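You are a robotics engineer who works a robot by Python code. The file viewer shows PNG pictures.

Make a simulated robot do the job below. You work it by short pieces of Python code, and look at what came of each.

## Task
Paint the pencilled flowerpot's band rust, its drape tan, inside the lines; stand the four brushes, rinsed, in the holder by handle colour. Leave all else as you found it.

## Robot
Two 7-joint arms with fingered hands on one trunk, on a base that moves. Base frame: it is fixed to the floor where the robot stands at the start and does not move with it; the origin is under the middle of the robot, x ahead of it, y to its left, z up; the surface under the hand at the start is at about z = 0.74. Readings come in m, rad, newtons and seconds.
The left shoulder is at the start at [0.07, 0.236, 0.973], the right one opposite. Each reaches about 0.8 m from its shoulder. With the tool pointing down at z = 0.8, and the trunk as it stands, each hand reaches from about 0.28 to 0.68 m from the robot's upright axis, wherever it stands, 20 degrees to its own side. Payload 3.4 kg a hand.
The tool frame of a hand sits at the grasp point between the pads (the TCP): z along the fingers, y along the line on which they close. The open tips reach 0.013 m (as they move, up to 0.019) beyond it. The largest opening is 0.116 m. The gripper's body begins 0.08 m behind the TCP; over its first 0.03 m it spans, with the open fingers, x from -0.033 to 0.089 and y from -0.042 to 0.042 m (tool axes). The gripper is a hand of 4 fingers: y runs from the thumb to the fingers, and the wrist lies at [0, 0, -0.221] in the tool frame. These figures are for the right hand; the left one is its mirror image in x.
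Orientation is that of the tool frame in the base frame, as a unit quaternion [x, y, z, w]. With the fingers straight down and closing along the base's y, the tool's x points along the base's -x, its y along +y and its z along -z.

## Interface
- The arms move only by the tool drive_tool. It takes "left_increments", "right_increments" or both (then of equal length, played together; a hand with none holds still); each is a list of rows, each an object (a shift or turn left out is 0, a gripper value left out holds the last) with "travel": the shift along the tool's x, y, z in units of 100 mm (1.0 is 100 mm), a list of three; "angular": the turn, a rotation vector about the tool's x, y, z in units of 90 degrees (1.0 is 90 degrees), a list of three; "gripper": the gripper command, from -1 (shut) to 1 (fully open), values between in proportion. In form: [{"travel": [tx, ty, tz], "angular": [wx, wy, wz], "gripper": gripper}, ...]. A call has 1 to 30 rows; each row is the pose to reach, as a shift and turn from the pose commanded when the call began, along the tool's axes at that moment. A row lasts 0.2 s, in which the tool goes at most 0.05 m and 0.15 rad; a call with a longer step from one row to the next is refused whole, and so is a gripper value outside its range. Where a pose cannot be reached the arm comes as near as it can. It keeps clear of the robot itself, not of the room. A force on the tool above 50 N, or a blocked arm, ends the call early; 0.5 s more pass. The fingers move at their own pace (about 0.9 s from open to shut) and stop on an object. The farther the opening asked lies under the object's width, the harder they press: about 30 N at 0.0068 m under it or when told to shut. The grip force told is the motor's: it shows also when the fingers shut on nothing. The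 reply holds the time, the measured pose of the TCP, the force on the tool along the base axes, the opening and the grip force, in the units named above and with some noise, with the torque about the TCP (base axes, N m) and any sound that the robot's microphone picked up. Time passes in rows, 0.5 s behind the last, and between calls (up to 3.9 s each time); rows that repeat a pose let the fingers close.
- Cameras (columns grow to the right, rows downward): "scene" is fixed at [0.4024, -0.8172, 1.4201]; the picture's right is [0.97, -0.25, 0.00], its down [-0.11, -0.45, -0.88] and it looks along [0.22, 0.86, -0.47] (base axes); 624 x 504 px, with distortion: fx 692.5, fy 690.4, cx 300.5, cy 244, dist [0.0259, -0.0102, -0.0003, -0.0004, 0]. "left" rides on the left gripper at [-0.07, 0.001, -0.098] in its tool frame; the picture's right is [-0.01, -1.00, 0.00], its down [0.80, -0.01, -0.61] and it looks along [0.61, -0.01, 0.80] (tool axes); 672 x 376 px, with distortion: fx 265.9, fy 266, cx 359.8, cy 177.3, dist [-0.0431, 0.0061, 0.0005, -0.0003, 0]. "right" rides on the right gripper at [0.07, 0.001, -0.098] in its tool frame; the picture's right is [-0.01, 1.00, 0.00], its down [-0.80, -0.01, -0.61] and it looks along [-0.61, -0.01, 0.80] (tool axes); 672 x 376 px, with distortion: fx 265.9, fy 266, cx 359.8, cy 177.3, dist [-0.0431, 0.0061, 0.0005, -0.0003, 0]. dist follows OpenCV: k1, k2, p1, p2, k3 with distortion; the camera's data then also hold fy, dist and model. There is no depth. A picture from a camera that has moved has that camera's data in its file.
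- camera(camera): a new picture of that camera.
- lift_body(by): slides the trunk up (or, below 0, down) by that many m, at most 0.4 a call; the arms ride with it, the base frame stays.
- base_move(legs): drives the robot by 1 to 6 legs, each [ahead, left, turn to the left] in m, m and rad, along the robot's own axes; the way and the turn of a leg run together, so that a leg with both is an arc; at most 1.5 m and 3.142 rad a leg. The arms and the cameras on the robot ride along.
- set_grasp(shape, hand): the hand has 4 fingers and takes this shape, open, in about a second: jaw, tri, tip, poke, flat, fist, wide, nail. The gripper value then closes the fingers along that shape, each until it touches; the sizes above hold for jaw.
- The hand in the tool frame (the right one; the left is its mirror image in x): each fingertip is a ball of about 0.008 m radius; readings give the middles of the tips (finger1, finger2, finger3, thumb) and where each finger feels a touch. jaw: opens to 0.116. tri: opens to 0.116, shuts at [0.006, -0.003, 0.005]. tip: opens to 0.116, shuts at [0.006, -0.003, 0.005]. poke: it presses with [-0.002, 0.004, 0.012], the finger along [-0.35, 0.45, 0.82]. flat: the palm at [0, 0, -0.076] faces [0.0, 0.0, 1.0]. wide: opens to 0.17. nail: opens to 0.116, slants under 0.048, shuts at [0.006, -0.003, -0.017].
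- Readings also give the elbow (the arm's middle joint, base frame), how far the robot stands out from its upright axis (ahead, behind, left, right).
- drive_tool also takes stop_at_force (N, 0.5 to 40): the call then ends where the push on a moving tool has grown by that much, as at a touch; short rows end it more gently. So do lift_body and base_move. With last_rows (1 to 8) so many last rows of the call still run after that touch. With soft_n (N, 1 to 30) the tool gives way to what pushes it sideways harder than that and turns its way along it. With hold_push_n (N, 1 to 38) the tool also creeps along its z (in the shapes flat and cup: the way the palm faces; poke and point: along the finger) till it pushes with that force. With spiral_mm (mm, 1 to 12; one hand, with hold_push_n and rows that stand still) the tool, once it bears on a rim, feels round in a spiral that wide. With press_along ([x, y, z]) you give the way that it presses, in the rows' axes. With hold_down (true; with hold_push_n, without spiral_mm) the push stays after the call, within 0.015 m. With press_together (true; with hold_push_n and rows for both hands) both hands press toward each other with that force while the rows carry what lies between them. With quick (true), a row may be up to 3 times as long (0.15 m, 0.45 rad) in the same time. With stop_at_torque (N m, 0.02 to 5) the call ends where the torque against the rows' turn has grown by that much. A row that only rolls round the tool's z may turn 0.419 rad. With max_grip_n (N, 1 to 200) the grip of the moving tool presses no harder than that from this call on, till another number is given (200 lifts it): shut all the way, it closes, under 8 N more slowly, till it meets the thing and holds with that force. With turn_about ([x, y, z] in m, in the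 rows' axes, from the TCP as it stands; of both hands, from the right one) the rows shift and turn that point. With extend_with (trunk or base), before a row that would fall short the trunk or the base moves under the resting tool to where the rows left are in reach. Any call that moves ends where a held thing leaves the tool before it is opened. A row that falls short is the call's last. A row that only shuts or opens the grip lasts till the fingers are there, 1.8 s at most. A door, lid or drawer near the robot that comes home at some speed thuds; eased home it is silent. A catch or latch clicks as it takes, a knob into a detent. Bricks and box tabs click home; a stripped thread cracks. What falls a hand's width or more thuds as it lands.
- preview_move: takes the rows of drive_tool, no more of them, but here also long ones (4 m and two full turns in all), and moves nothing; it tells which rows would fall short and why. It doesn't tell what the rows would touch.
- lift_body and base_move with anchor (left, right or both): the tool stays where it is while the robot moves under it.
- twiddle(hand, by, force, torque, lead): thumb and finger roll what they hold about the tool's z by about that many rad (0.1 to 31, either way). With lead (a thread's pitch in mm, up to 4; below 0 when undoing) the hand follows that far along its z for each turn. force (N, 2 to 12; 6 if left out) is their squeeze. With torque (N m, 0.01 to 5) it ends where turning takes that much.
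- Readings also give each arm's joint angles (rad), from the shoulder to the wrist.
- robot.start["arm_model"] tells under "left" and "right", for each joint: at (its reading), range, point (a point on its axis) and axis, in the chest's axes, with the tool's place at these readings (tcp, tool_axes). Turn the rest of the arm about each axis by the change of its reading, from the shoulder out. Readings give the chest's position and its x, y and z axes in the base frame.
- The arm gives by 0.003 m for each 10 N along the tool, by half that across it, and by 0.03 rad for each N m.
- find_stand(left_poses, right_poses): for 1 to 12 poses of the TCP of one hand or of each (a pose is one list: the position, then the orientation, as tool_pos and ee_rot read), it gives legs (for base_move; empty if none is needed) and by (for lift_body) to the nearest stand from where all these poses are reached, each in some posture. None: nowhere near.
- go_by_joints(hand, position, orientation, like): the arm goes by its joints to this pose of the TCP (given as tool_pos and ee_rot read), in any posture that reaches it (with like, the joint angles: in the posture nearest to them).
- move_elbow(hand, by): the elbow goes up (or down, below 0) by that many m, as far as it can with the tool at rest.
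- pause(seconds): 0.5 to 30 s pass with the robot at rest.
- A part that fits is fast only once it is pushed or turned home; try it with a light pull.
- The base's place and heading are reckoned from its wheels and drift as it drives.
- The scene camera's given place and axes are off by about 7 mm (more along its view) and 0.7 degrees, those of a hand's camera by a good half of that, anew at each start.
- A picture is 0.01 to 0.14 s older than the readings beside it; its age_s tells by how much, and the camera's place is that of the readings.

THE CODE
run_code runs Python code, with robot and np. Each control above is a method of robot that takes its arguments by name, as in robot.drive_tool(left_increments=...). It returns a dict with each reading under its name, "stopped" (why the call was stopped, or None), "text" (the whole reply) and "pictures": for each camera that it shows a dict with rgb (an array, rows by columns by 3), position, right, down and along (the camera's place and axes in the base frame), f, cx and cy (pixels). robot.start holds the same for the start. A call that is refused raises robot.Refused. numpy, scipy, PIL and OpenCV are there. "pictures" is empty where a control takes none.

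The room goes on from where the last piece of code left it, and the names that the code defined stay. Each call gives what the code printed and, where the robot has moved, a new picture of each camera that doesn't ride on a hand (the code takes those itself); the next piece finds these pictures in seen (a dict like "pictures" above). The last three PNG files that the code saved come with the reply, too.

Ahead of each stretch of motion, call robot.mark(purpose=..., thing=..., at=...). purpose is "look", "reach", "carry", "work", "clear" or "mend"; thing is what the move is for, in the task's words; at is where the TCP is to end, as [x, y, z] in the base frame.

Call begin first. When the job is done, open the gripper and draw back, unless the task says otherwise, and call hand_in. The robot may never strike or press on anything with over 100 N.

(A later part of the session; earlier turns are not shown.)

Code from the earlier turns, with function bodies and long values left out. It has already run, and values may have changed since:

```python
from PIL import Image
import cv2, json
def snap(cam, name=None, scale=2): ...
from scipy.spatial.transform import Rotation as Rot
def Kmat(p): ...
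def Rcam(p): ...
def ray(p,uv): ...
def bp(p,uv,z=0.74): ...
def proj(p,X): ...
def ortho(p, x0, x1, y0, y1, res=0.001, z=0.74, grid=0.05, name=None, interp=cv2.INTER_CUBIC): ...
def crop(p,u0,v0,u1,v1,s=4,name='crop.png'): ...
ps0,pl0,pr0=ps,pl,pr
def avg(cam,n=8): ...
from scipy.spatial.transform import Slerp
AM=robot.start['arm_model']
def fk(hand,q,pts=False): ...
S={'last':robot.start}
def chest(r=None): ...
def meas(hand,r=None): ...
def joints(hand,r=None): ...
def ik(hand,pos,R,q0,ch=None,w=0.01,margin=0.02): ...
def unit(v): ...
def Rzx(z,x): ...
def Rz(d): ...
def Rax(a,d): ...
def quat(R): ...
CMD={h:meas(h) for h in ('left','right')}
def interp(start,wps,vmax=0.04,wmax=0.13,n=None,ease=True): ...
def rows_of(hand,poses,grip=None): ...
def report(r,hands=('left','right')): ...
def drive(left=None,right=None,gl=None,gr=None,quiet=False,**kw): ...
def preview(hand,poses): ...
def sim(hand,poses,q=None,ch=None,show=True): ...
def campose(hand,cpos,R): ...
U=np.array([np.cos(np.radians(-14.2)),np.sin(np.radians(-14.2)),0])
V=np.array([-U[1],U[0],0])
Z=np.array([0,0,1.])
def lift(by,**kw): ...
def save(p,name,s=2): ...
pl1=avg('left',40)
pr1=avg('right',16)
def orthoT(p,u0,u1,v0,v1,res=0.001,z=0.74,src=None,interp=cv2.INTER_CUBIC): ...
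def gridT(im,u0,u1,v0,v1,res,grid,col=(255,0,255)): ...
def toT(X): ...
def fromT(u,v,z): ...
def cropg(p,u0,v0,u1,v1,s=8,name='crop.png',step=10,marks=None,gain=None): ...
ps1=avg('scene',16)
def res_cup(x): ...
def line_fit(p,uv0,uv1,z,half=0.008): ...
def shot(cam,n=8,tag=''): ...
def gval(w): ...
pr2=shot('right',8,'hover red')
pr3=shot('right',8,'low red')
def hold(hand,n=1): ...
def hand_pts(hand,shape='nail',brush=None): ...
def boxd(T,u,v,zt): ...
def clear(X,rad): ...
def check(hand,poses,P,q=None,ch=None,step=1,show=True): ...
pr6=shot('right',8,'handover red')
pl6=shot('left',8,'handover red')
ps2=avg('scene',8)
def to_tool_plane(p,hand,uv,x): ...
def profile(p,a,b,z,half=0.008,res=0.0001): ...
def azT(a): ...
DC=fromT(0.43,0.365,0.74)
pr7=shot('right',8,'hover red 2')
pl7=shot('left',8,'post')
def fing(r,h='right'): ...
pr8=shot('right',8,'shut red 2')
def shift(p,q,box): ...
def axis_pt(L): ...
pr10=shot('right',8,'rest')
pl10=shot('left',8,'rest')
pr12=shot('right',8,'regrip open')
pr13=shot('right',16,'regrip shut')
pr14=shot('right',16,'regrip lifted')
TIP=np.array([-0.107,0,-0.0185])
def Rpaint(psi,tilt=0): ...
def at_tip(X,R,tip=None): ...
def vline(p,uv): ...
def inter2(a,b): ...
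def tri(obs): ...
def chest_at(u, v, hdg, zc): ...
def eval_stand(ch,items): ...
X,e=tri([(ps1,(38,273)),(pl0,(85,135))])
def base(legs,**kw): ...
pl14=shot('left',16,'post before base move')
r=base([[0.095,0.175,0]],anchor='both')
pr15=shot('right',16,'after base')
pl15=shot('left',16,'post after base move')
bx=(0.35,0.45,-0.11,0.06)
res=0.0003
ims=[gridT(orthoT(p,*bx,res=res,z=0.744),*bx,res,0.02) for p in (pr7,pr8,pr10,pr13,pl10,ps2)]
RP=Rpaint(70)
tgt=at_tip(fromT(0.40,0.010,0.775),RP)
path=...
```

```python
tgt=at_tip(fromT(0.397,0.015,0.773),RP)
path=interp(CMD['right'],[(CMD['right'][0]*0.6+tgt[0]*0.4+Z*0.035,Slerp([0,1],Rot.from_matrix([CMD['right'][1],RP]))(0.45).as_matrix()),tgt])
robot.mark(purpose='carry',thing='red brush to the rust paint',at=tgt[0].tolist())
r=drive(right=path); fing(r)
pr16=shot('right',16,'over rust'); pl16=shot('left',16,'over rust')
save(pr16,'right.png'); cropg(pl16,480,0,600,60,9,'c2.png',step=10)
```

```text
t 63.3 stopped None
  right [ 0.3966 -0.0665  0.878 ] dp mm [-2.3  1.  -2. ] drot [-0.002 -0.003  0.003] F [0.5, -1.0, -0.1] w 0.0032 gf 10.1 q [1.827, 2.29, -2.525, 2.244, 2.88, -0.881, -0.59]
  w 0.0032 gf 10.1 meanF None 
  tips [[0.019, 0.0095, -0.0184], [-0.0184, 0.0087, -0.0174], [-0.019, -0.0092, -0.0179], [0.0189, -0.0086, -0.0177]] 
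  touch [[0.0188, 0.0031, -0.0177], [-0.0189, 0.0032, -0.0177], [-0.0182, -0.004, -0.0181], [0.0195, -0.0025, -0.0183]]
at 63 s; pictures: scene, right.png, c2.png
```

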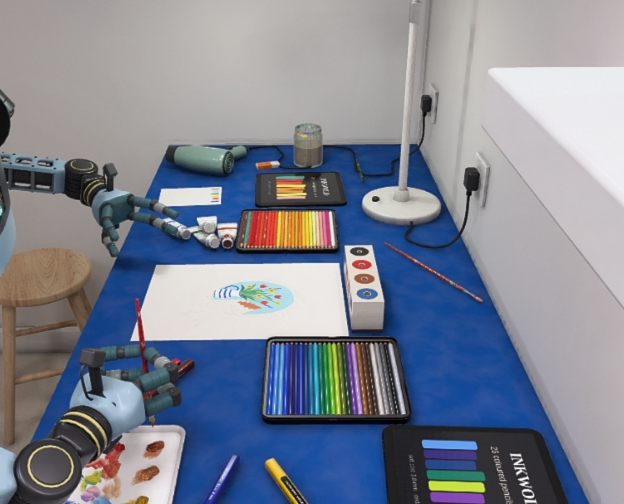

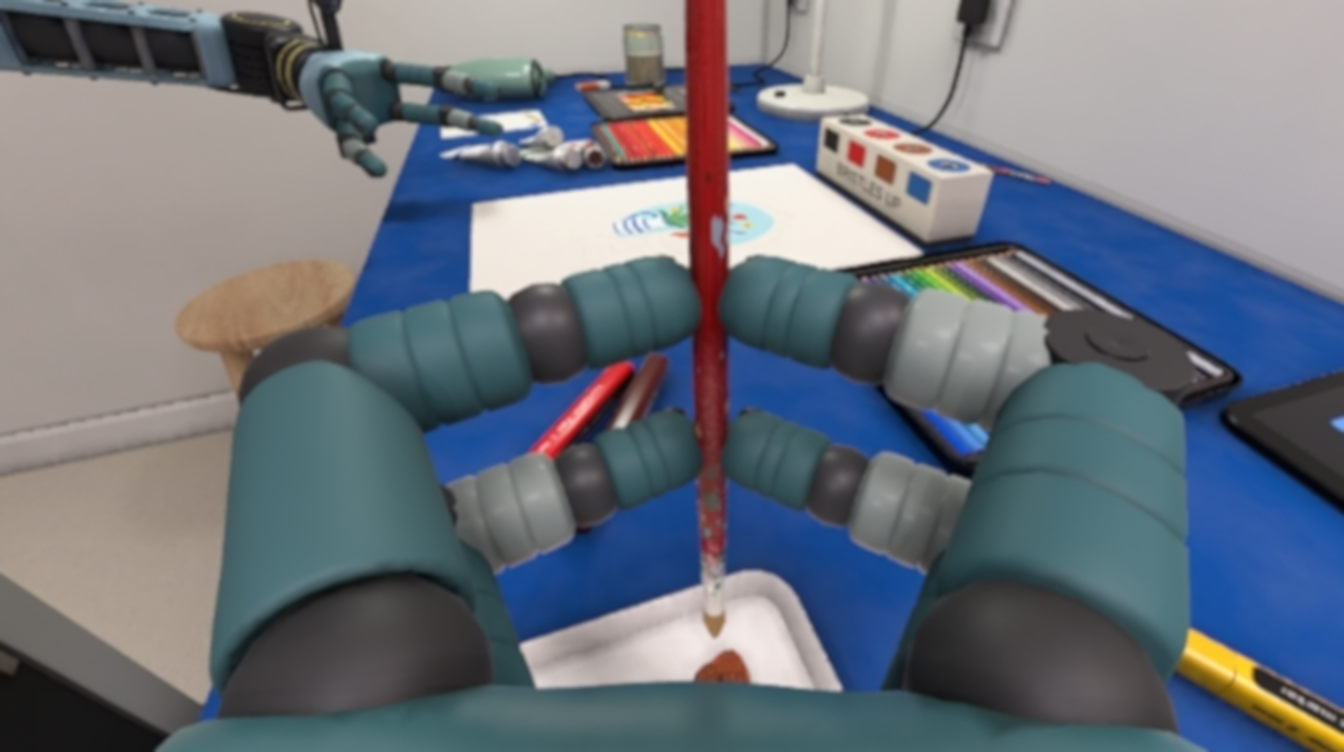

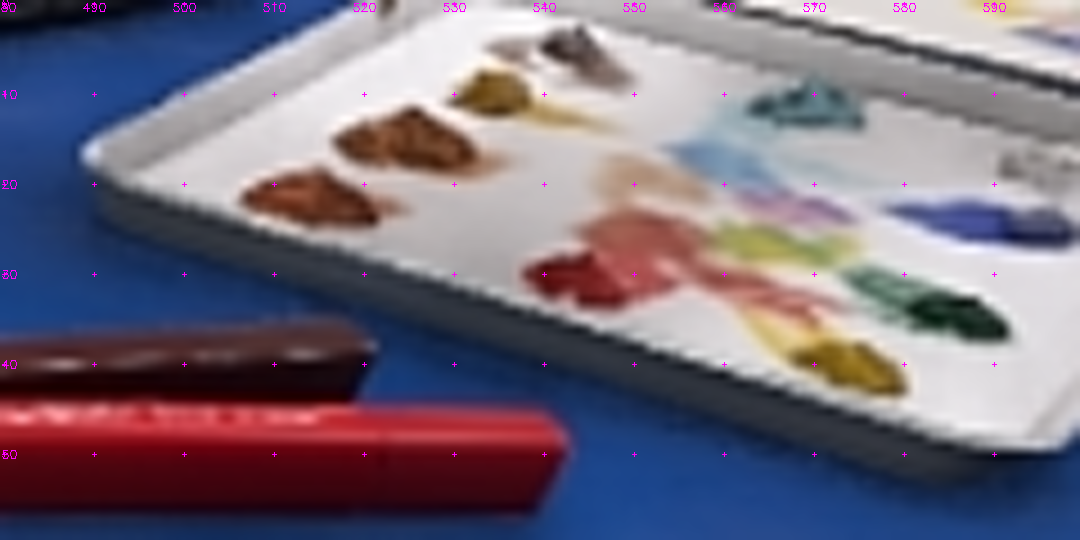

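```python
ps2['cam']='scene'; ps1['cam']='scene'
def finger_mask(p):
    a=cv2.GaussianBlur(p['rgb'],(0,0),1).astype(float); R_,G_,B_=a[...,0],a[...,1],a[...,2]
    teal=(G_>R_*1.12)&(B_<G_*1.22)&(B_>G_*0.88)
    m=cv2.morphologyEx(teal.astype(np.uint8),cv2.MORPH_OPEN,np.ones((7,7),np.uint8))
    return cv2.dilate(m,np.ones((15,15),np.uint8))>0
BX=(0.22,0.80,-0.42,0.62); RES=0.0007
sift=cv2.SIFT_create(contrastThreshold=0.012)
def feats(p):
    g=cv2.cvtColor(p['rgb'],cv2.COLOR_RGB2GRAY)
    valid=np.full(g.shape,255,np.uint8); valid[:3]=0; valid[-3:]=0; valid[:,:3]=0; valid[:,-3:]=0
    if p['cam']!='scene': valid[finger_mask(p)]=0
    o=orthoT(p,*BX,res=RES,z=0.742,src=g); m=orthoT(p,*BX,res=RES,z=0.742,src=valid,interp=cv2.INTER_NEAREST)
    m=cv2.erode(m,np.ones((9,9),np.uint8))
    o=cv2.GaussianBlur(o,(0,0),1.0)
    kp,de=sift.detectAndCompute(o,m)
    T=np.array([[BX[1]-k.pt[1]*RES,BX[3]-k.pt[0]*RES] for k in kp]); sz=np.array([k.size*RES for k in kp])
    X=T[:,:1]*U+T[:,1:]*V+0.742*Z
    return dict(T=T,uv=proj(p,X),de=de,sz=sz)
views=[pr0,pr1,pr2,pr3,pr7,pr8,pr10,pr12,pr14,pr6,pr15,pr16,pl1,pl6,pl7,pl15,ps1]
names='pr0 pr1 pr2 pr3 pr7 pr8 pr10 pr12 pr14 pr6 pr15 pr16 pl1 pl6 pl7 pl15 ps1'.split()
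F=[feats(p) for p in views]
pairs=[]
for i in range(len(views)):
    for j in range(i+1,len(views)):
        a,b=F[i],F[j]; D=np.linalg.norm(a['T'][:,None]-b['T'][None],axis=2)
        dd=np.sqrt(np.maximum((a['de']**2).sum(1)[:,None]+(b['de']**2).sum(1)[None]-2*a['de']@b['de'].T,0)); dd[D>0.02]=1e4
        seen_=set()
        for k in range(len(dd)):
            l=dd[k].argmin()
            if dd[k,l]<170 and dd[:,l].argmin()==k and a['sz'][k]<0.016 and 0.7<a['sz'][k]/b['sz'][l]<1.4:
                key=tuple(np.round(a['T'][k],4))
                if key not in seen_: seen_.add(key); pairs.append((i,j,k,l))
import collections
print(len(pairs),[(names[i],names[j],c) for (i,j),c in collections.Counter((a,b) for a,b,_,_ in pairs).items() if c>=4])
```

```text
858 [('pr0', 'pr1', 13), ('pr0', 'pr7', 11), ('pr0', 'pr8', 9), ('pr0', 'pr10', 8), ('pr0', 'pr14', 5), ('pr0', 'pr6', 4), ('pr0', 'pr15', 4), ('pr0', 'ps1', 13), ('pr1', 'pr2', 7), ('pr1', 'pr15', 4), ('pr1', 'pl7', 13), ('pr1', 'pl15', 4), ('pr1', 'ps1', 9), ('pr2', 'pr3', 5), ('pr7', 'pr8', 9), ('pr7', 'pr10', 5), ('pr7', 'pr14', 5), ('pr7', 'pr15', 6), ('pr7', 'pl6', 4), ('pr8', 'pr10', 4), ('pr10', 'pr12', 6), ('pr10', 'pr14', 16), ('pr10', 'pr15', 12), ('pr10', 'pl6', 4), ('pr12', 'pr14', 6), ('pr12', 'pr15', 6), ('pr14', 'pr15', 256), ('pr14', 'pl6', 4), ('pl1', 'pl15', 4), ('pl7', 'pl15', 334)]
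at 63 s; pictures: none, as the robot has not moved
```

```python
ps16=shot('scene',16,'over rust')
cropg(ps16,125,405,195,485,12,'c1.png',step=5); cropg(pr16,330,280,390,350,14,'c2.png',step=5); cropg(pl16,500,0,545,32,22,'c3.png',step=5)
```

```text
at 63 s; pictures: c1.png, c2.png, c3.png
```

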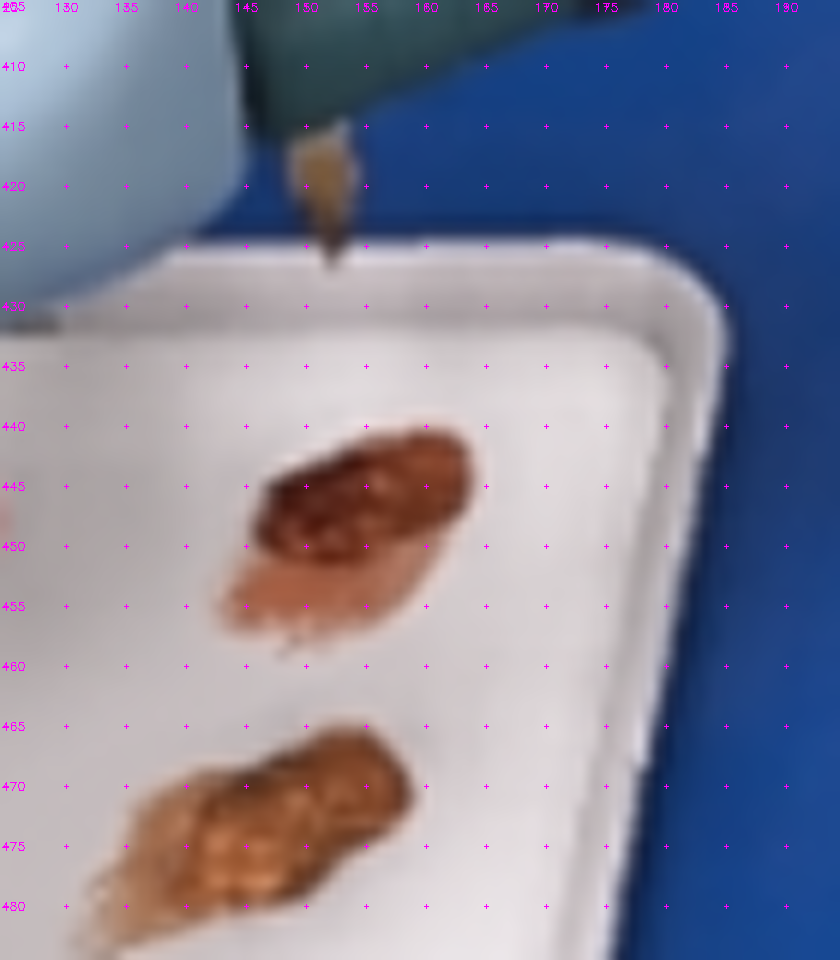

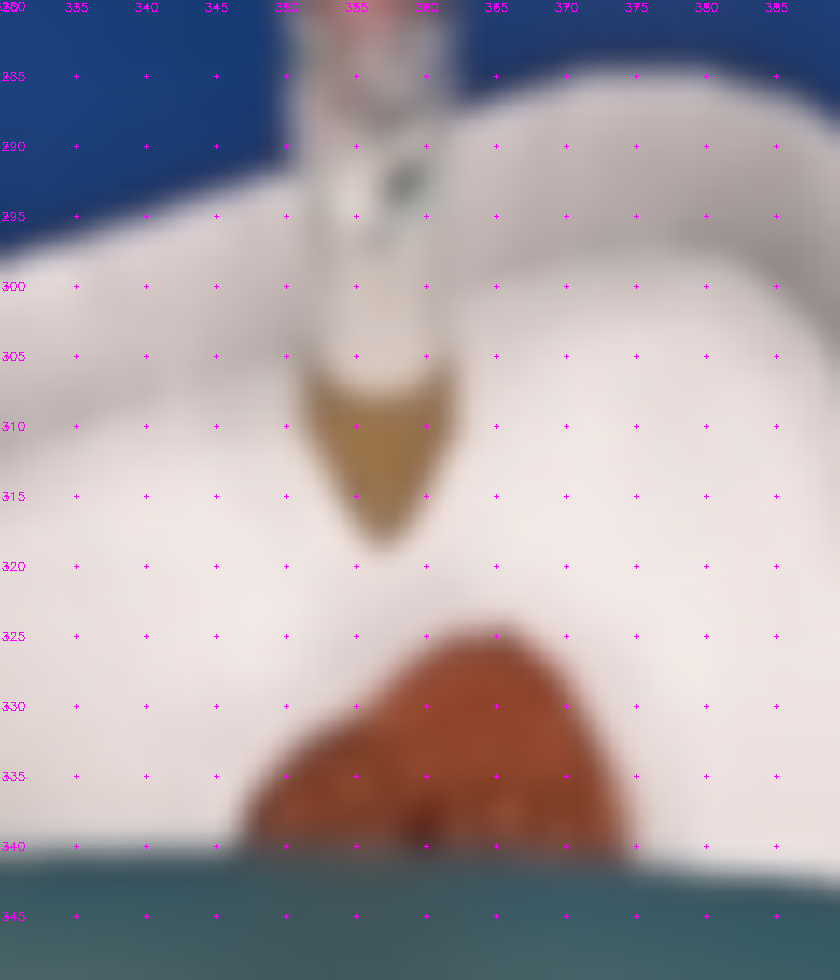

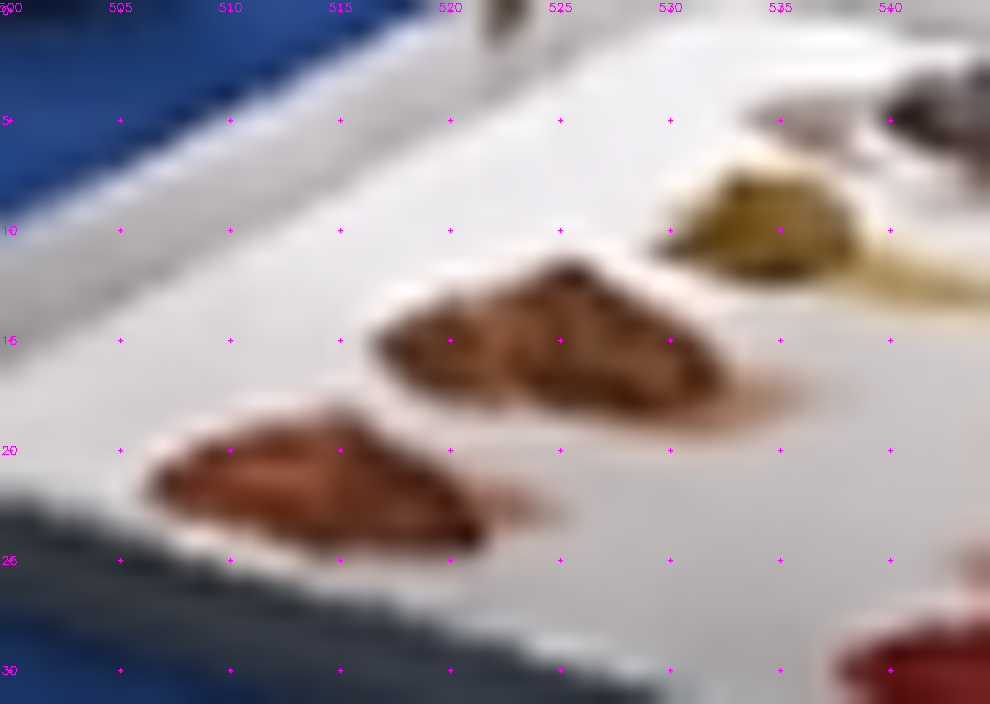

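```python
tipX,e=tri([(ps16,(152.2,427.0)),(pl16,(522.2,1.6))]); print('tip',toT(tipX),e)
mX,e=tri([(ps16,(154.7,446.2)),(pl16,(514.0,22.2))]); print('mound base',toT(mX),e)
tX,e=tri([(ps16,(149.5,473.0)),(pl16,(524.7,15.8))]); print('tan base',toT(tX),e)
print('tip-mound',toT(tipX-mX))
tp,tR=meas('right'); print('tip by model',toT(tp+tR@TIP))
print('right cam: mound at z .744',toT(bp(pr16,(360.5,340),0.744)),'tip ray at z .771',toT(bp(pr16,(357,319),0.771)))
```

```text
tip [0.3984 0.0063 0.7778] [array([ 2.9, -0.6]), array([2.4, 0.5])]
mound base [0.3989 0.005  0.7451] [array([ 2.9, -0.6]), array([2.3, 0.5])]
tan base [ 0.4002 -0.043   0.7454] [array([ 2.2, -0.4]), array([1.6, 0.3])]
tip-mound [-0.0004  0.0012  0.0327]
tip by model [0.3948 0.0153 0.771 ]
right cam: mound at z .744 [0.3944 0.012  0.744 ] tip ray at z .771 [0.3931 0.015  0.771 ]
at 63 s; pictures: none, as the robot has not moved
```

```python
TIP=np.array([-0.1045,0,-0.0185])
p0,R0=CMD['right']
tgt=p0+fromT(0.001,-0.0015,-0.029)
robot.mark(purpose='work',thing='load the red brush with rust',at=tgt.tolist())
r=drive(right=interp(CMD['right'],[(p0+fromT(0.001,-0.0015,-0.018),R0),(tgt,R0)],vmax=0.008)+[(tgt,R0)]*1); fing(r)
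def tipnow(r=None):
    tp,tR=meas('right',r); return toT(tp+tR@TIP)
print(tipnow(),r['right_moment'])
pr17=shot('right',16,'in rust'); pl17=shot('left',16,'in rust'); ps17=shot('scene',16,'in rust')
cropg(ps17,125,405,195,485,10,'c1.png',step=0); cropg(pr17,330,280,390,350,12,'c2.png',step=5); cropg(pl17,500,0,545,32,22,'c3.png',step=5)
```

```text
t 64.0 stopped None
  right [ 0.3961 -0.0669  0.8734] dp mm [-3.4  2.3 22.4] drot [-0.004 -0.005  0.007] F [-0.5, -0.6, 0.3] w 0.0032 gf 9.8 q [1.841, 2.286, -2.546, 2.227, 2.88, -0.888, -0.604]
  w 0.0032 gf 9.8 meanF None 
  tips [[0.019, 0.0095, -0.0184], [-0.0184, 0.0087, -0.0174], [-0.019, -0.0092, -0.0179], [0.0189, -0.0086, -0.0177]] 
  touch [[0.0193, 0.0029, -0.0176], [-0.0184, 0.0049, -0.0179], [-0.0193, -0.0042, -0.0176], [0.0192, -0.0041, -0.0184]]
[0.3948 0.0146 0.7689] [-0.01, 0.04, -0.01]
at 64 s; pictures: scene, c1.png, c2.png, c3.png
```

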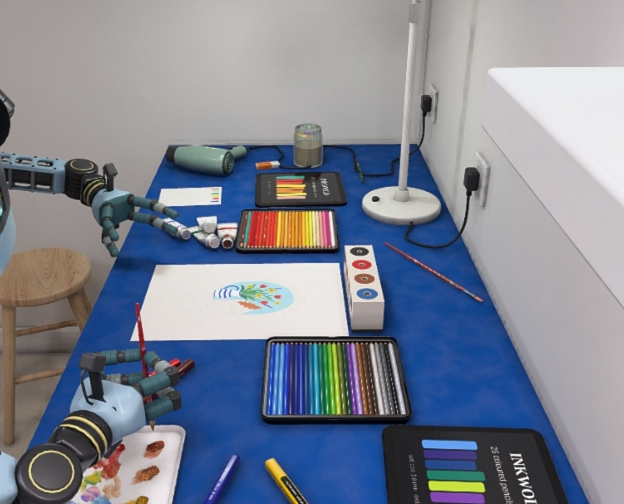

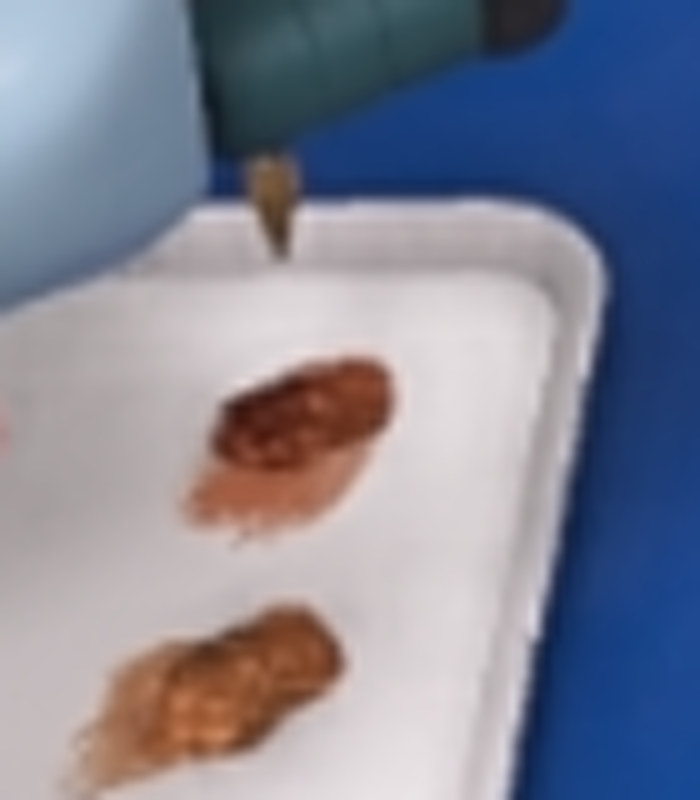

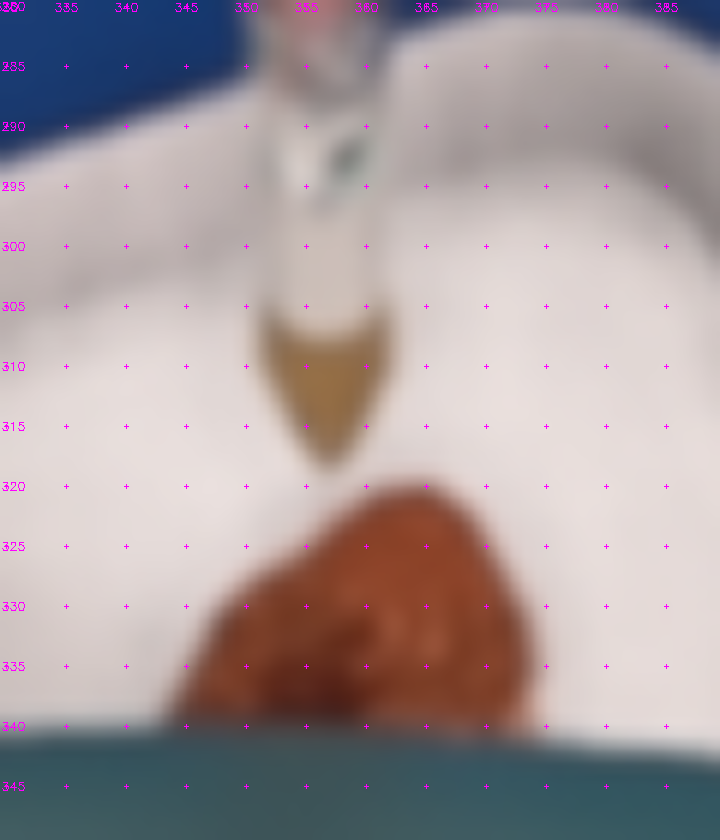

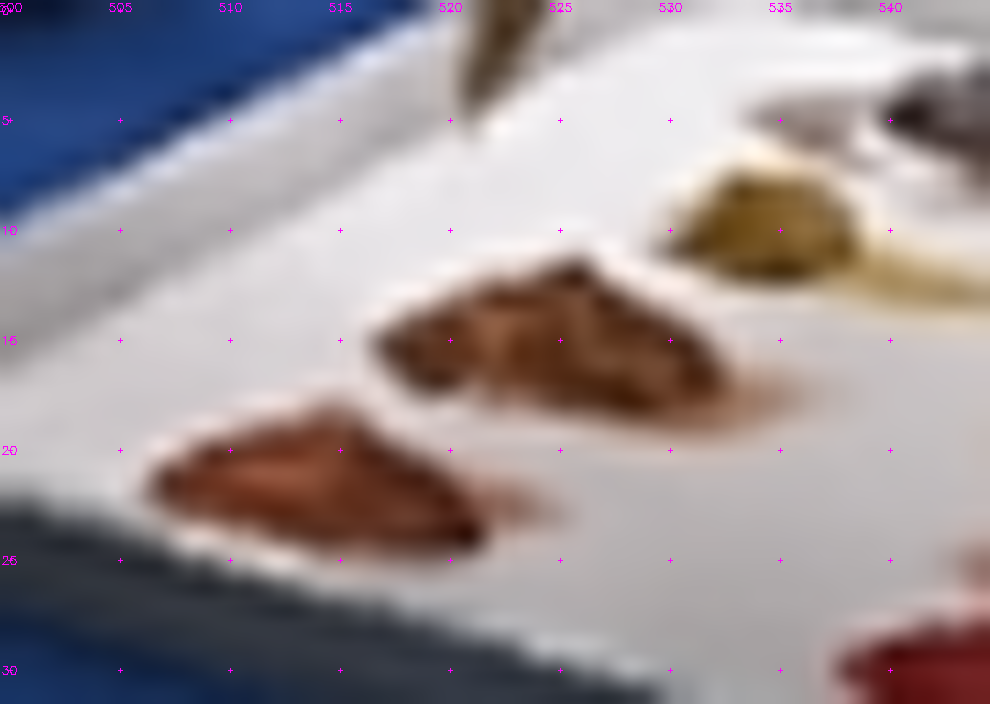

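```python
print(S['last']['text'][-600:])
def nullscan(hand,p,R,q0,ch=None,n=14,step=0.2):
    cp,cR=ch or chest(); rg=np.array(AM[hand]['range']); out=[]
    def err(q):
        a,b=fk(hand,q); return np.r_[a-cR.T@(p-cp),0.2*Rot.from_matrix(b@(cR.T@R).T).as_rotvec()]
    def jac(q): e=err(q); return np.stack([(err(q+np.eye(7)[i]*1e-5)-e)/1e-5 for i in range(7)],1)
    for sg in (1,-1):
        q=np.array(q0,float); prev=None; L=[]
        for k in range(n):
            for _ in range(6): q=q-np.linalg.pinv(jac(q))@err(q)
            L.append(q.copy()); nv=np.linalg.svd(jac(q))[2][-1]
            nv=nv*(np.sign(nv@prev) if prev is not None else sg*np.sign(nv[0])); prev=nv; q=q+step*nv
        out=L[::-1]+out[1:] if sg==-1 else L
    for q in out:
        J=fk(hand,q,True)[2]@cR.T+cp; print(np.round(q,2),'margin',round(np.minimum(q-rg[:,0],rg[:,1]-q).min(),2),'elb',np.round(toT(J[3]),3))
    return out
p,R=at_tip(fromT(0.397,0.015,0.745),RP)
o=nullscan('right',p,R,joints('right'),n=16,step=0.3)
```

```text
0192, -0.0041, -0.0184]]
right_joint angles: [1.841, 2.286, -2.546, 2.227, 2.88, -0.888, -0.604]
right_elbow: [0.0109, -0.2793, 1.0201]
right hand out of reach, approached as far as the arm can: row 2 (row 2: joint 3, 5 at its end (1 is at the shoulder); short by 0.005 m and 0.0 rad)
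right joints allow a turn about the tool's z of: [3.491, -2.443]
trunk travel left (down, up): [-0.599, 0.341]
robot x, y, heading: [0.0931, 0.177, -0.005]
stands out: [0.386, 0.263, 0.488, 0.522]
chest position: [0.0949, 0.1734, 1.0884]
chest axes: [[1.0, -0.0042, 0.0], [0.0042, 1.0, 0.0002], [0.0, -0.0002, 1.0]]
[-0.97  2.18 -0.5   2.16  4.28 -1.45 -1.8 ] margin -1.42 elb [ 0.359 -0.214  1.15 ]
[-0.81  2.04 -0.56  2.16  4.17 -1.31 -1.73] margin -1.31 elb [ 0.327 -0.242  1.147]
[-0.62  1.94 -0.68  2.16  4.07 -1.21 -1.66] margin -1.21 elb [ 0.298 -0.261  1.141]
[-0.41  1.86 -0.83  2.16  3.99 -1.14 -1.6 ] margin -1.13 elb [ 0.277 -0.273  1.134]
[-0.2   1.82 -1.01  2.16  3.93 -1.1  -1.55] margin -1.06 elb [ 0.26  -0.28   1.128]
[ 0.02  1.79 -1.2   2.16  3.87 -1.06 -1.5 ] margin -1.01 elb [ 0.247 -0.285  1.123]
[ 0.24  1.78 -1.39  2.16  3.82 -1.03 -1.46] margin -0.96 elb [ 0.236 -0.288  1.118]
[ 0.46  1.78 -1.59  2.16  3.78 -1.01 -1.42] margin -0.91 elb [ 0.226 -0.291  1.113]
[ 0.68  1.78 -1.78  2.16  3.73 -0.98 -1.38] margin -0.87 elb [ 0.216 -0.293  1.108]
[ 0.89  1.8  -1.97  2.16  3.67 -0.96 -1.34] margin -0.81 elb [ 0.204 -0.295  1.101]
[ 1.11  1.82 -2.15  2.16  3.6  -0.93 -1.28] margin -0.74 elb [ 0.191 -0.297  1.094]
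[ 1.32  1.87 -2.32  2.16  3.52 -0.91 -1.2 ] margin -0.65 elb [ 0.175 -0.297  1.084]
[ 1.51  1.94 -2.46  2.16  3.4  -0.88 -1.1 ] margin -0.54 elb [ 0.156 -0.296  1.071]
[ 1.67  2.03 -2.57  2.16  3.25 -0.86 -0.97] margin -0.38 elb [ 0.133 -0.292  1.053]
[ 1.81  2.14 -2.63  2.16  3.07 -0.86 -0.82] margin -0.21 elb [ 0.109 -0.284  1.032]
[ 1.92  2.26 -2.66  2.16  2.89 -0.88 -0.66] margin -0.1 elb [ 0.085 -0.271  1.009]
[ 2.02  2.39 -2.67  2.16  2.7  -0.92 -0.5 ] margin -0.1 elb [ 0.064 -0.252  0.983]
[ 2.11  2.53 -2.66  2.16  2.52 -1.   -0.34] margin -0.09 elb [ 0.046 -0.228  0.955]
[ 2.2   2.67 -2.64  2.16  2.35 -1.1  -0.21] margin -0.11 elb [ 0.033 -0.196  0.927]
[ 2.3   2.83 -2.59  2.16  2.2  -1.22 -0.09] margin -0.27 elb [ 0.027 -0.159  0.899]
[ 2.41  2.99 -2.54  2.16  2.06 -1.37  0.  ] margin -0.42 elb [ 0.029 -0.117  0.873]
[ 2.52  3.14 -2.46  2.16  1.94 -1.53  0.08] margin -0.58 elb [ 0.041 -0.073  0.852]
[ 2.65  3.29 -2.37  2.16  1.83 -1.7   0.13] margin -0.72 elb [ 0.06  -0.029  0.837]
[ 2.79  3.41 -2.26  2.16  1.72 -1.87  0.17] margin -0.85 elb [0.087 0.011 0.829]
[ 2.95  3.52 -2.13  2.16  1.62 -2.03  0.19] margin -0.95 elb [0.119 0.046 0.827]
[ 3.11  3.6  -1.99  2.16  1.52 -2.19  0.19] margin -1.03 elb [0.153 0.074 0.832]
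[ 3.28  3.65 -1.84  2.16  1.41 -2.34  0.17] margin -1.09 elb [0.188 0.095 0.84 ]
[ 3.46  3.68 -1.68  2.16  1.29 -2.47  0.12] margin -1.12 elb [0.222 0.111 0.853]
[ 3.62  3.69 -1.54  2.16  1.15 -2.59  0.05] margin -1.12 elb [0.254 0.12  0.868]
[ 3.76  3.68 -1.41  2.16  0.98 -2.69 -0.07] margin -1.11 elb [0.282 0.124 0.883]
[ 3.87  3.66 -1.31  2.16  0.78 -2.76 -0.21] margin -1.09 elb [0.304 0.125 0.897]
at 64 s; pictures: none, as the robot has not moved
```

```python
CMD['right']=meas('right')
for psi,tilt in ((70,15),(70,25),(80,25),(80,35)):
    p,R=at_tip(fromT(0.397,0.015,0.745),Rpaint(psi,tilt))
    q,e1,e2=ik('right',p,R,joints('right'),margin=0.1); print(psi,tilt,np.round(q,2),round(e1,4),round(e2,3))
print(robot.preview_move(right_increments=[{'travel':[0,0,0]}])['text'])
```

```text
70 15 [ 1.73  2.11 -2.47  2.34  2.74 -0.56 -0.43] 0.0 0.0
70 25 [ 1.76  2.05 -2.42  2.41  2.29 -0.44  0.07] 0.0011 0.006
80 25 [ 1.64  1.93 -2.29  2.35  2.49 -0.55 -0.12] 0.0 0.0
80 35 [ 1.77  1.87 -2.34  2.41  1.98 -0.53  0.43] 0.0008 0.004
every row is in reach
right fingertips at the last pose, as now bent (base frame): [[0.395, -0.088, 0.892], [0.395, -0.088, 0.854], [0.38, -0.078, 0.854], [0.38, -0.078, 0.892]]
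at 64 s; pictures: scene
```

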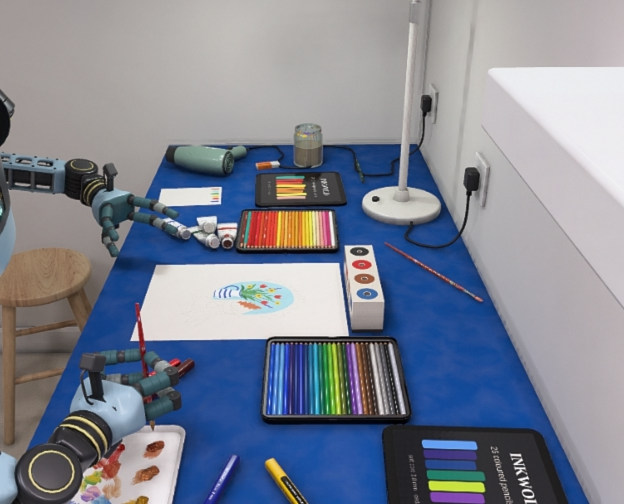

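```python
import re
def get_cmd(hand,n=14,amp=0.06):
    rng=np.random.default_rng(0); A=[];B=[]
    for i in range(n):
        t=rng.uniform(-amp,amp,3)
        txt=robot.preview_move(**{hand+'_increments':[{'travel':(t*10).tolist()}]})['text']
        m=re.search(r'\(base frame\): (\[\[.*?\]\])',txt)
        if not m: continue
        A.append(t); B.append(np.mean(json.loads(m.group(1)),0))
    A=np.array(A);B=np.array(B)
    R,rs=Rot.align_vectors(B-B.mean(0),A-A.mean(0)); R=R.as_matrix()
    off=np.mean(S['last'][hand+'_fingertips'],0); off[:2]=0
    p=B.mean(0)-R@(A.mean(0)+off)
    return p,R,rs,len(A)
p,R,rs,k=get_cmd('right',20); print(p,rs,k,Rot.from_matrix(R@RP.T).as_rotvec(),meas('right')[0])
```

```text
[ 0.3975 -0.068   0.873 ] 0.0016852828786808748 20 [-0.0042  0.001   0.0017] [ 0.3961 -0.0669  0.8734]
at 64 s; pictures: scene
```

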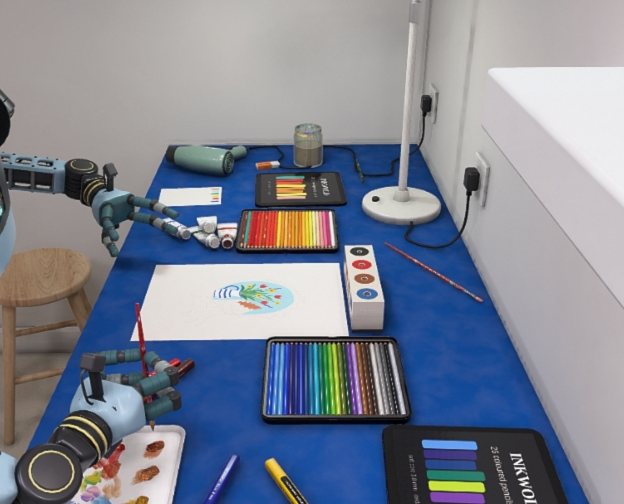

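```python
CMD['right']=(p,R)
RD=Rpaint(82,18)
RUST=np.array([0.396,0.0135])
a=at_tip(fromT(*RUST,0.757),RD); b=at_tip(fromT(*RUST,0.7455),RD)
path=interp(CMD['right'],[a],vmax=0.015,wmax=0.1,ease=False)+interp(a,[b],vmax=0.006,ease=False)
print(preview('right',path))
r=drive(right=path); fing(r); print(tipnow())
def pal_views():
    pr_=shot('right',12); pl_=shot('left',12); ps_=shot('scene',12)
    a=cropg(ps_,125,415,195,485,8,'c1.png',step=0); b=cropg(pr_,325,275,395,345,8,'c1.png',step=0); c=cropg(pl_,500,0,535,35,16,'c1.png',step=0)
    Image.fromarray(np.hstack([a,b,c])).save('c1.png'); return pr_,pl_,ps_
pr18,pl18,ps18=pal_views()
```

```text
every row is in reach
right fingertips at the last pose, as now bent (base frame): [[0.41, -0.052, 0.863], [0.406, -0.063, 0.827], [0.389, -0.056, 0.827], [0.394, -0.045, 0.863]]
t 65.7 stopped None
  right [ 0.4041 -0.0387  0.8388] dp mm [-2.  -0.8 -0.4] drot [ 0.003  0.002 -0.001] F [-1.1, -0.3, 0.4] w 0.0032 gf 10.3 q [1.768, 2.009, -2.433, 2.262, 2.628, -0.724, -0.325]
  w 0.0032 gf 10.3 meanF None 
  tips [[0.019, 0.0095, -0.0184], [-0.0184, 0.0087, -0.0174], [-0.019, -0.0092, -0.0179], [0.0189, -0.0086, -0.0177]] 
  touch [[0.0189, 0.0037, -0.018], [-0.019, 0.0036, -0.0178], [-0.0182, -0.0039, -0.0185], [0.0176, -0.0036, -0.0173]]
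[0.394  0.0124 0.7451]
at 66 s; pictures: scene, c1.png
```

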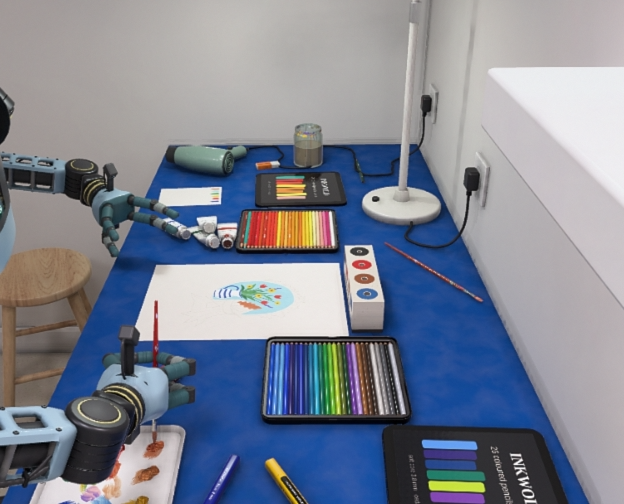

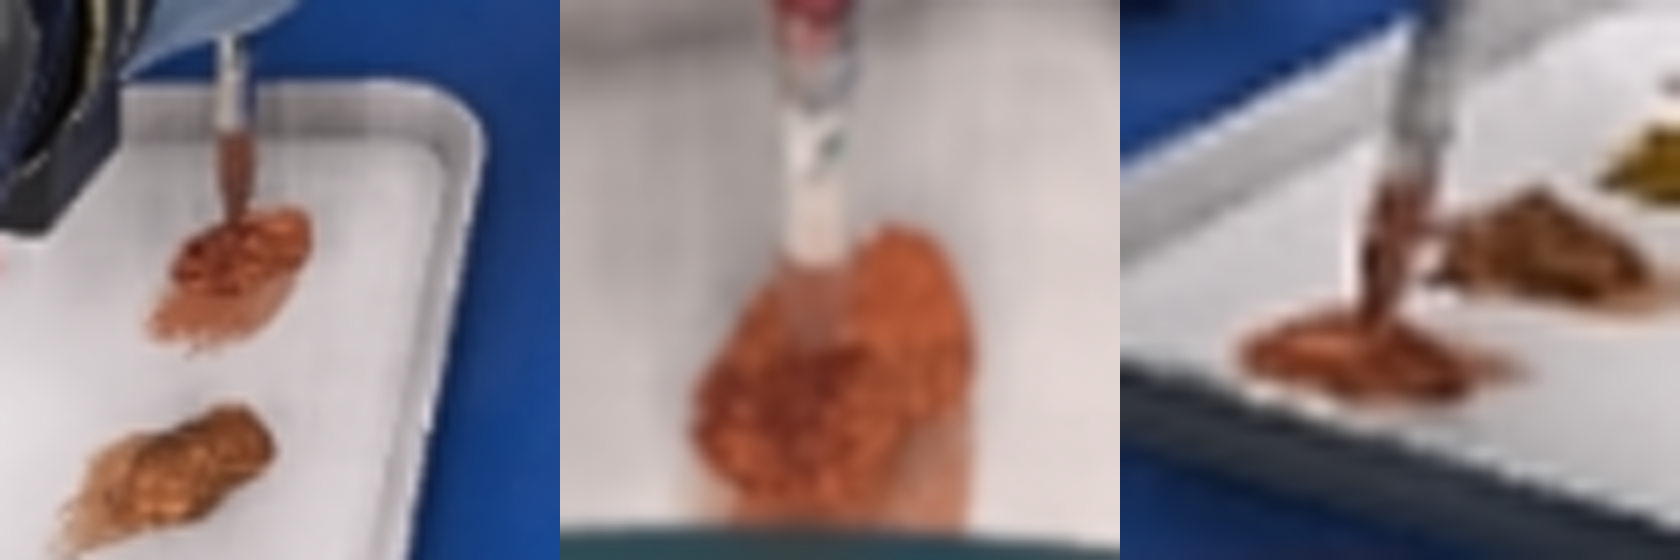

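```python
def tuftcol(p): return np.round(p['rgbf'][309:314,355:360].reshape(-1,3).mean(0))
c0=tuftcol(pr18)
path=[at_tip(fromT(RUST[0]+0.002,RUST[1]-0.001,0.7435),RD),at_tip(fromT(RUST[0]+0.002,RUST[1]+0.003,0.7435),RD)]
r=drive(right=path); fing(r); print(tipnow())
pr19,pl19,ps19=pal_views(); print(c0,tuftcol(pr19))
RP=Rpaint(85,0)
w=[at_tip(fromT(0.40,0.03,0.775),RD),at_tip(fromT(0.455,0.335,0.765),RP)]
path=interp(CMD['right'],w); print(len(path),preview('right',path))
check('right',path,hand_pts('right','nail'),step=2)
```

```text
t 66.5 stopped None
  right [ 0.4081 -0.0354  0.8385] dp mm [-0.6  0.   1.3] drot [ 0.003  0.001 -0.002] F [0.0, 0.2, 0.4] w 0.0032 gf 9.9 q [1.784, 1.986, -2.454, 2.253, 2.641, -0.709, -0.332]
  w 0.0032 gf 9.9 meanF None 
  tips [[0.019, 0.0095, -0.0184], [-0.0184, 0.0087, -0.0174], [-0.019, -0.0092, -0.0179], [0.0189, -0.0086, -0.0177]] 
  touch [[0.0183, 0.0033, -0.0185], [-0.0193, 0.0045, -0.018], [-0.0197, -0.0038, -0.0175], [0.0185, -0.0025, -0.0179]]
[0.3971 0.0167 0.7447]
[152.  92.  74.] [138.  80.  64.]
9 right hand would fall short: row 3, 4, 5, 6, 7, 8, 9 (row 3: joint 3, 5 at its end (1 is at the shoulder); short by 0.006 m and 0.017 rad; another posture of the arm reaches the last pose; with extend_with the robot looks for a place from which the rows are in reach)
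right fingertips at the last pose, as now bent (base frame): [[0.533, 0.21, 0.889], [0.533, 0.21, 0.851], [0.516, 0.216, 0.851], [0.516, 0.216, 0.889]]
0 [0.406 0.074 0.855] [ 1.76  1.98 -2.38  2.3   2.61 -0.69 -0.25] 0.0 0.0 elb [ 0.15 -0.29  1.05] {}
2 [0.418 0.142 0.869] [ 1.9   1.73 -2.55  2.35  2.84 -0.43 -0.37] 0.004 0.03 elb [ 0.22 -0.29  1.06] {}
4 [0.432 0.219 0.869] [ 0.26  1.27 -0.9   2.25  2.84 -0.29 -0.39] 0.0 0.0 elb [ 0.28 -0.26  1.  ] {}
6 [0.446 0.296 0.869] [ 0.49  0.97 -1.1   2.08  2.72 -0.21 -0.32] 0.0 0.0 elb [ 0.31 -0.2   0.94] {}
8 [0.457 0.353 0.87 ] [ 0.54  0.74 -1.14  1.92  2.7  -0.21 -0.34] 0.0 0.0 elb [ 0.33 -0.15  0.91] {}
worst {'table': 0.07, 'cup': 0.243, 'sharp': 0.314, 'holder': 0.164, 'wall': 0.41}
at 67 s; pictures: scene, c1.png
```

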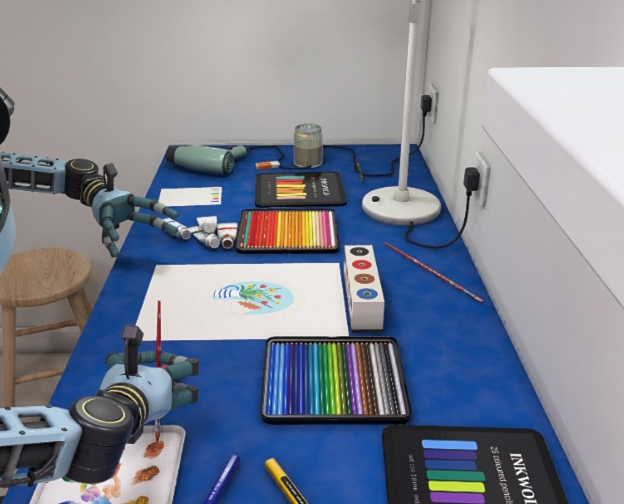

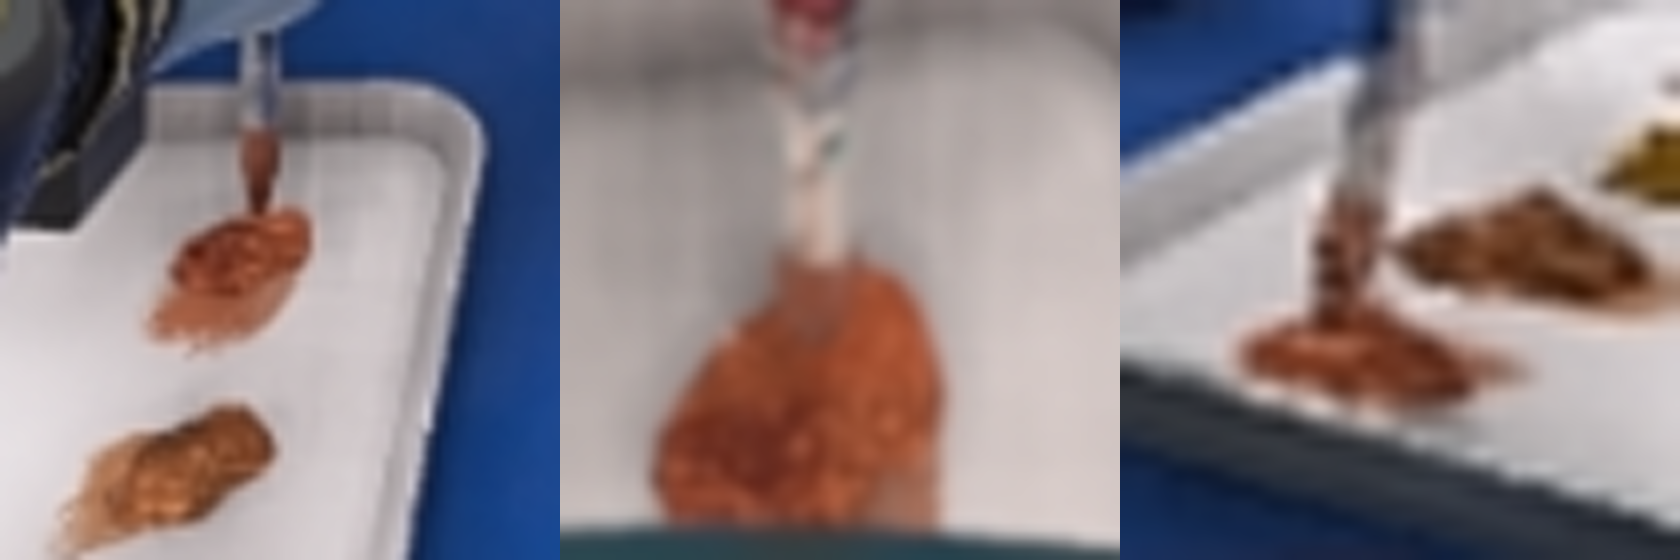

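```python
for psi_m,tilt_m,um in ((90,25,0.44),(95,30,0.46),(85,30,0.45),(100,35,0.47)):
  for tilt_e in (0,10):
    RPe=Rpaint(85,tilt_e)
    w=[at_tip(fromT(0.402,0.025,0.77),Rpaint(85,20)),at_tip(fromT(um,0.13,0.785),Rpaint(psi_m,tilt_m)),at_tip(fromT(um,0.25,0.78),Rpaint(psi_m,tilt_m*0.6+tilt_e*0.4)),at_tip(fromT(0.455,0.335,0.765),RPe)]
    path=interp(CMD['right'],w,vmax=0.035); print(psi_m,tilt_m,um,tilt_e,len(path),preview('right',path).split('\n')[0])
```

```text
90 25 0.44 0 11 every row is in reach
90 25 0.44 10 11 every row is in reach
95 30 0.46 0 12 every row is in reach
95 30 0.46 10 11 every row is in reach
85 30 0.45 0 11 every row is in reach
85 30 0.45 10 11 every row is in reach
100 35 0.47 0 12 every row is in reach
100 35 0.47 10 12 every row is in reach
at 67 s; pictures: scene
```

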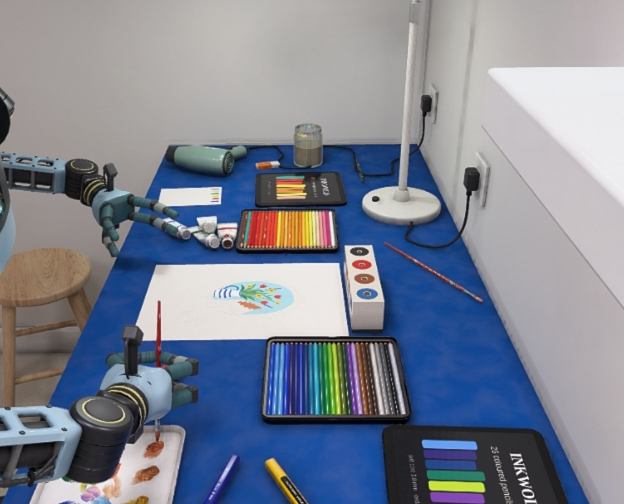

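```python
RP=Rpaint(85,0)
w=[at_tip(fromT(0.402,0.025,0.77),Rpaint(85,20)),at_tip(fromT(0.44,0.13,0.785),Rpaint(90,25)),at_tip(fromT(0.44,0.25,0.78),Rpaint(90,15)),at_tip(fromT(0.440,0.325,0.765),RP)]
path=interp(CMD['right'],w,vmax=0.035)
robot.mark(purpose='carry',thing='loaded red brush to the band',at=w[-1][0].tolist())
r=drive(right=path); fing(r); print(tipnow(),r['right_elbow'])
pr20=shot('right',40,'before band'); pl20=shot('left',16,'before band')
save(pr20,'right.png'); save(pl20,'left.png')
```

```text
t 69.7 stopped None
  right [0.5129 0.2258 0.8688] dp mm [ 0.5  1.2 -0.7] drot [ 0.004 -0.006 -0.002] F [-0.8, 0.2, 0.2] w 0.0032 gf 9.9 q [0.408, 0.754, -1.031, 1.991, 2.461, -0.223, -0.171]
  w 0.0032 gf 9.9 meanF None 
  tips [[0.019, 0.0095, -0.0184], [-0.0184, 0.0087, -0.0174], [-0.019, -0.0092, -0.0179], [0.0189, -0.0086, -0.0177]] 
  touch [[0.019, 0.0036, -0.0176], [-0.019, 0.0025, -0.0179], [-0.0199, -0.0038, -0.018], [0.0189, -0.0045, -0.0174]]
[0.4407 0.3269 0.7642] [0.2622, -0.2346, 0.8992]
at 70 s; pictures: scene, right.png, left.png
```

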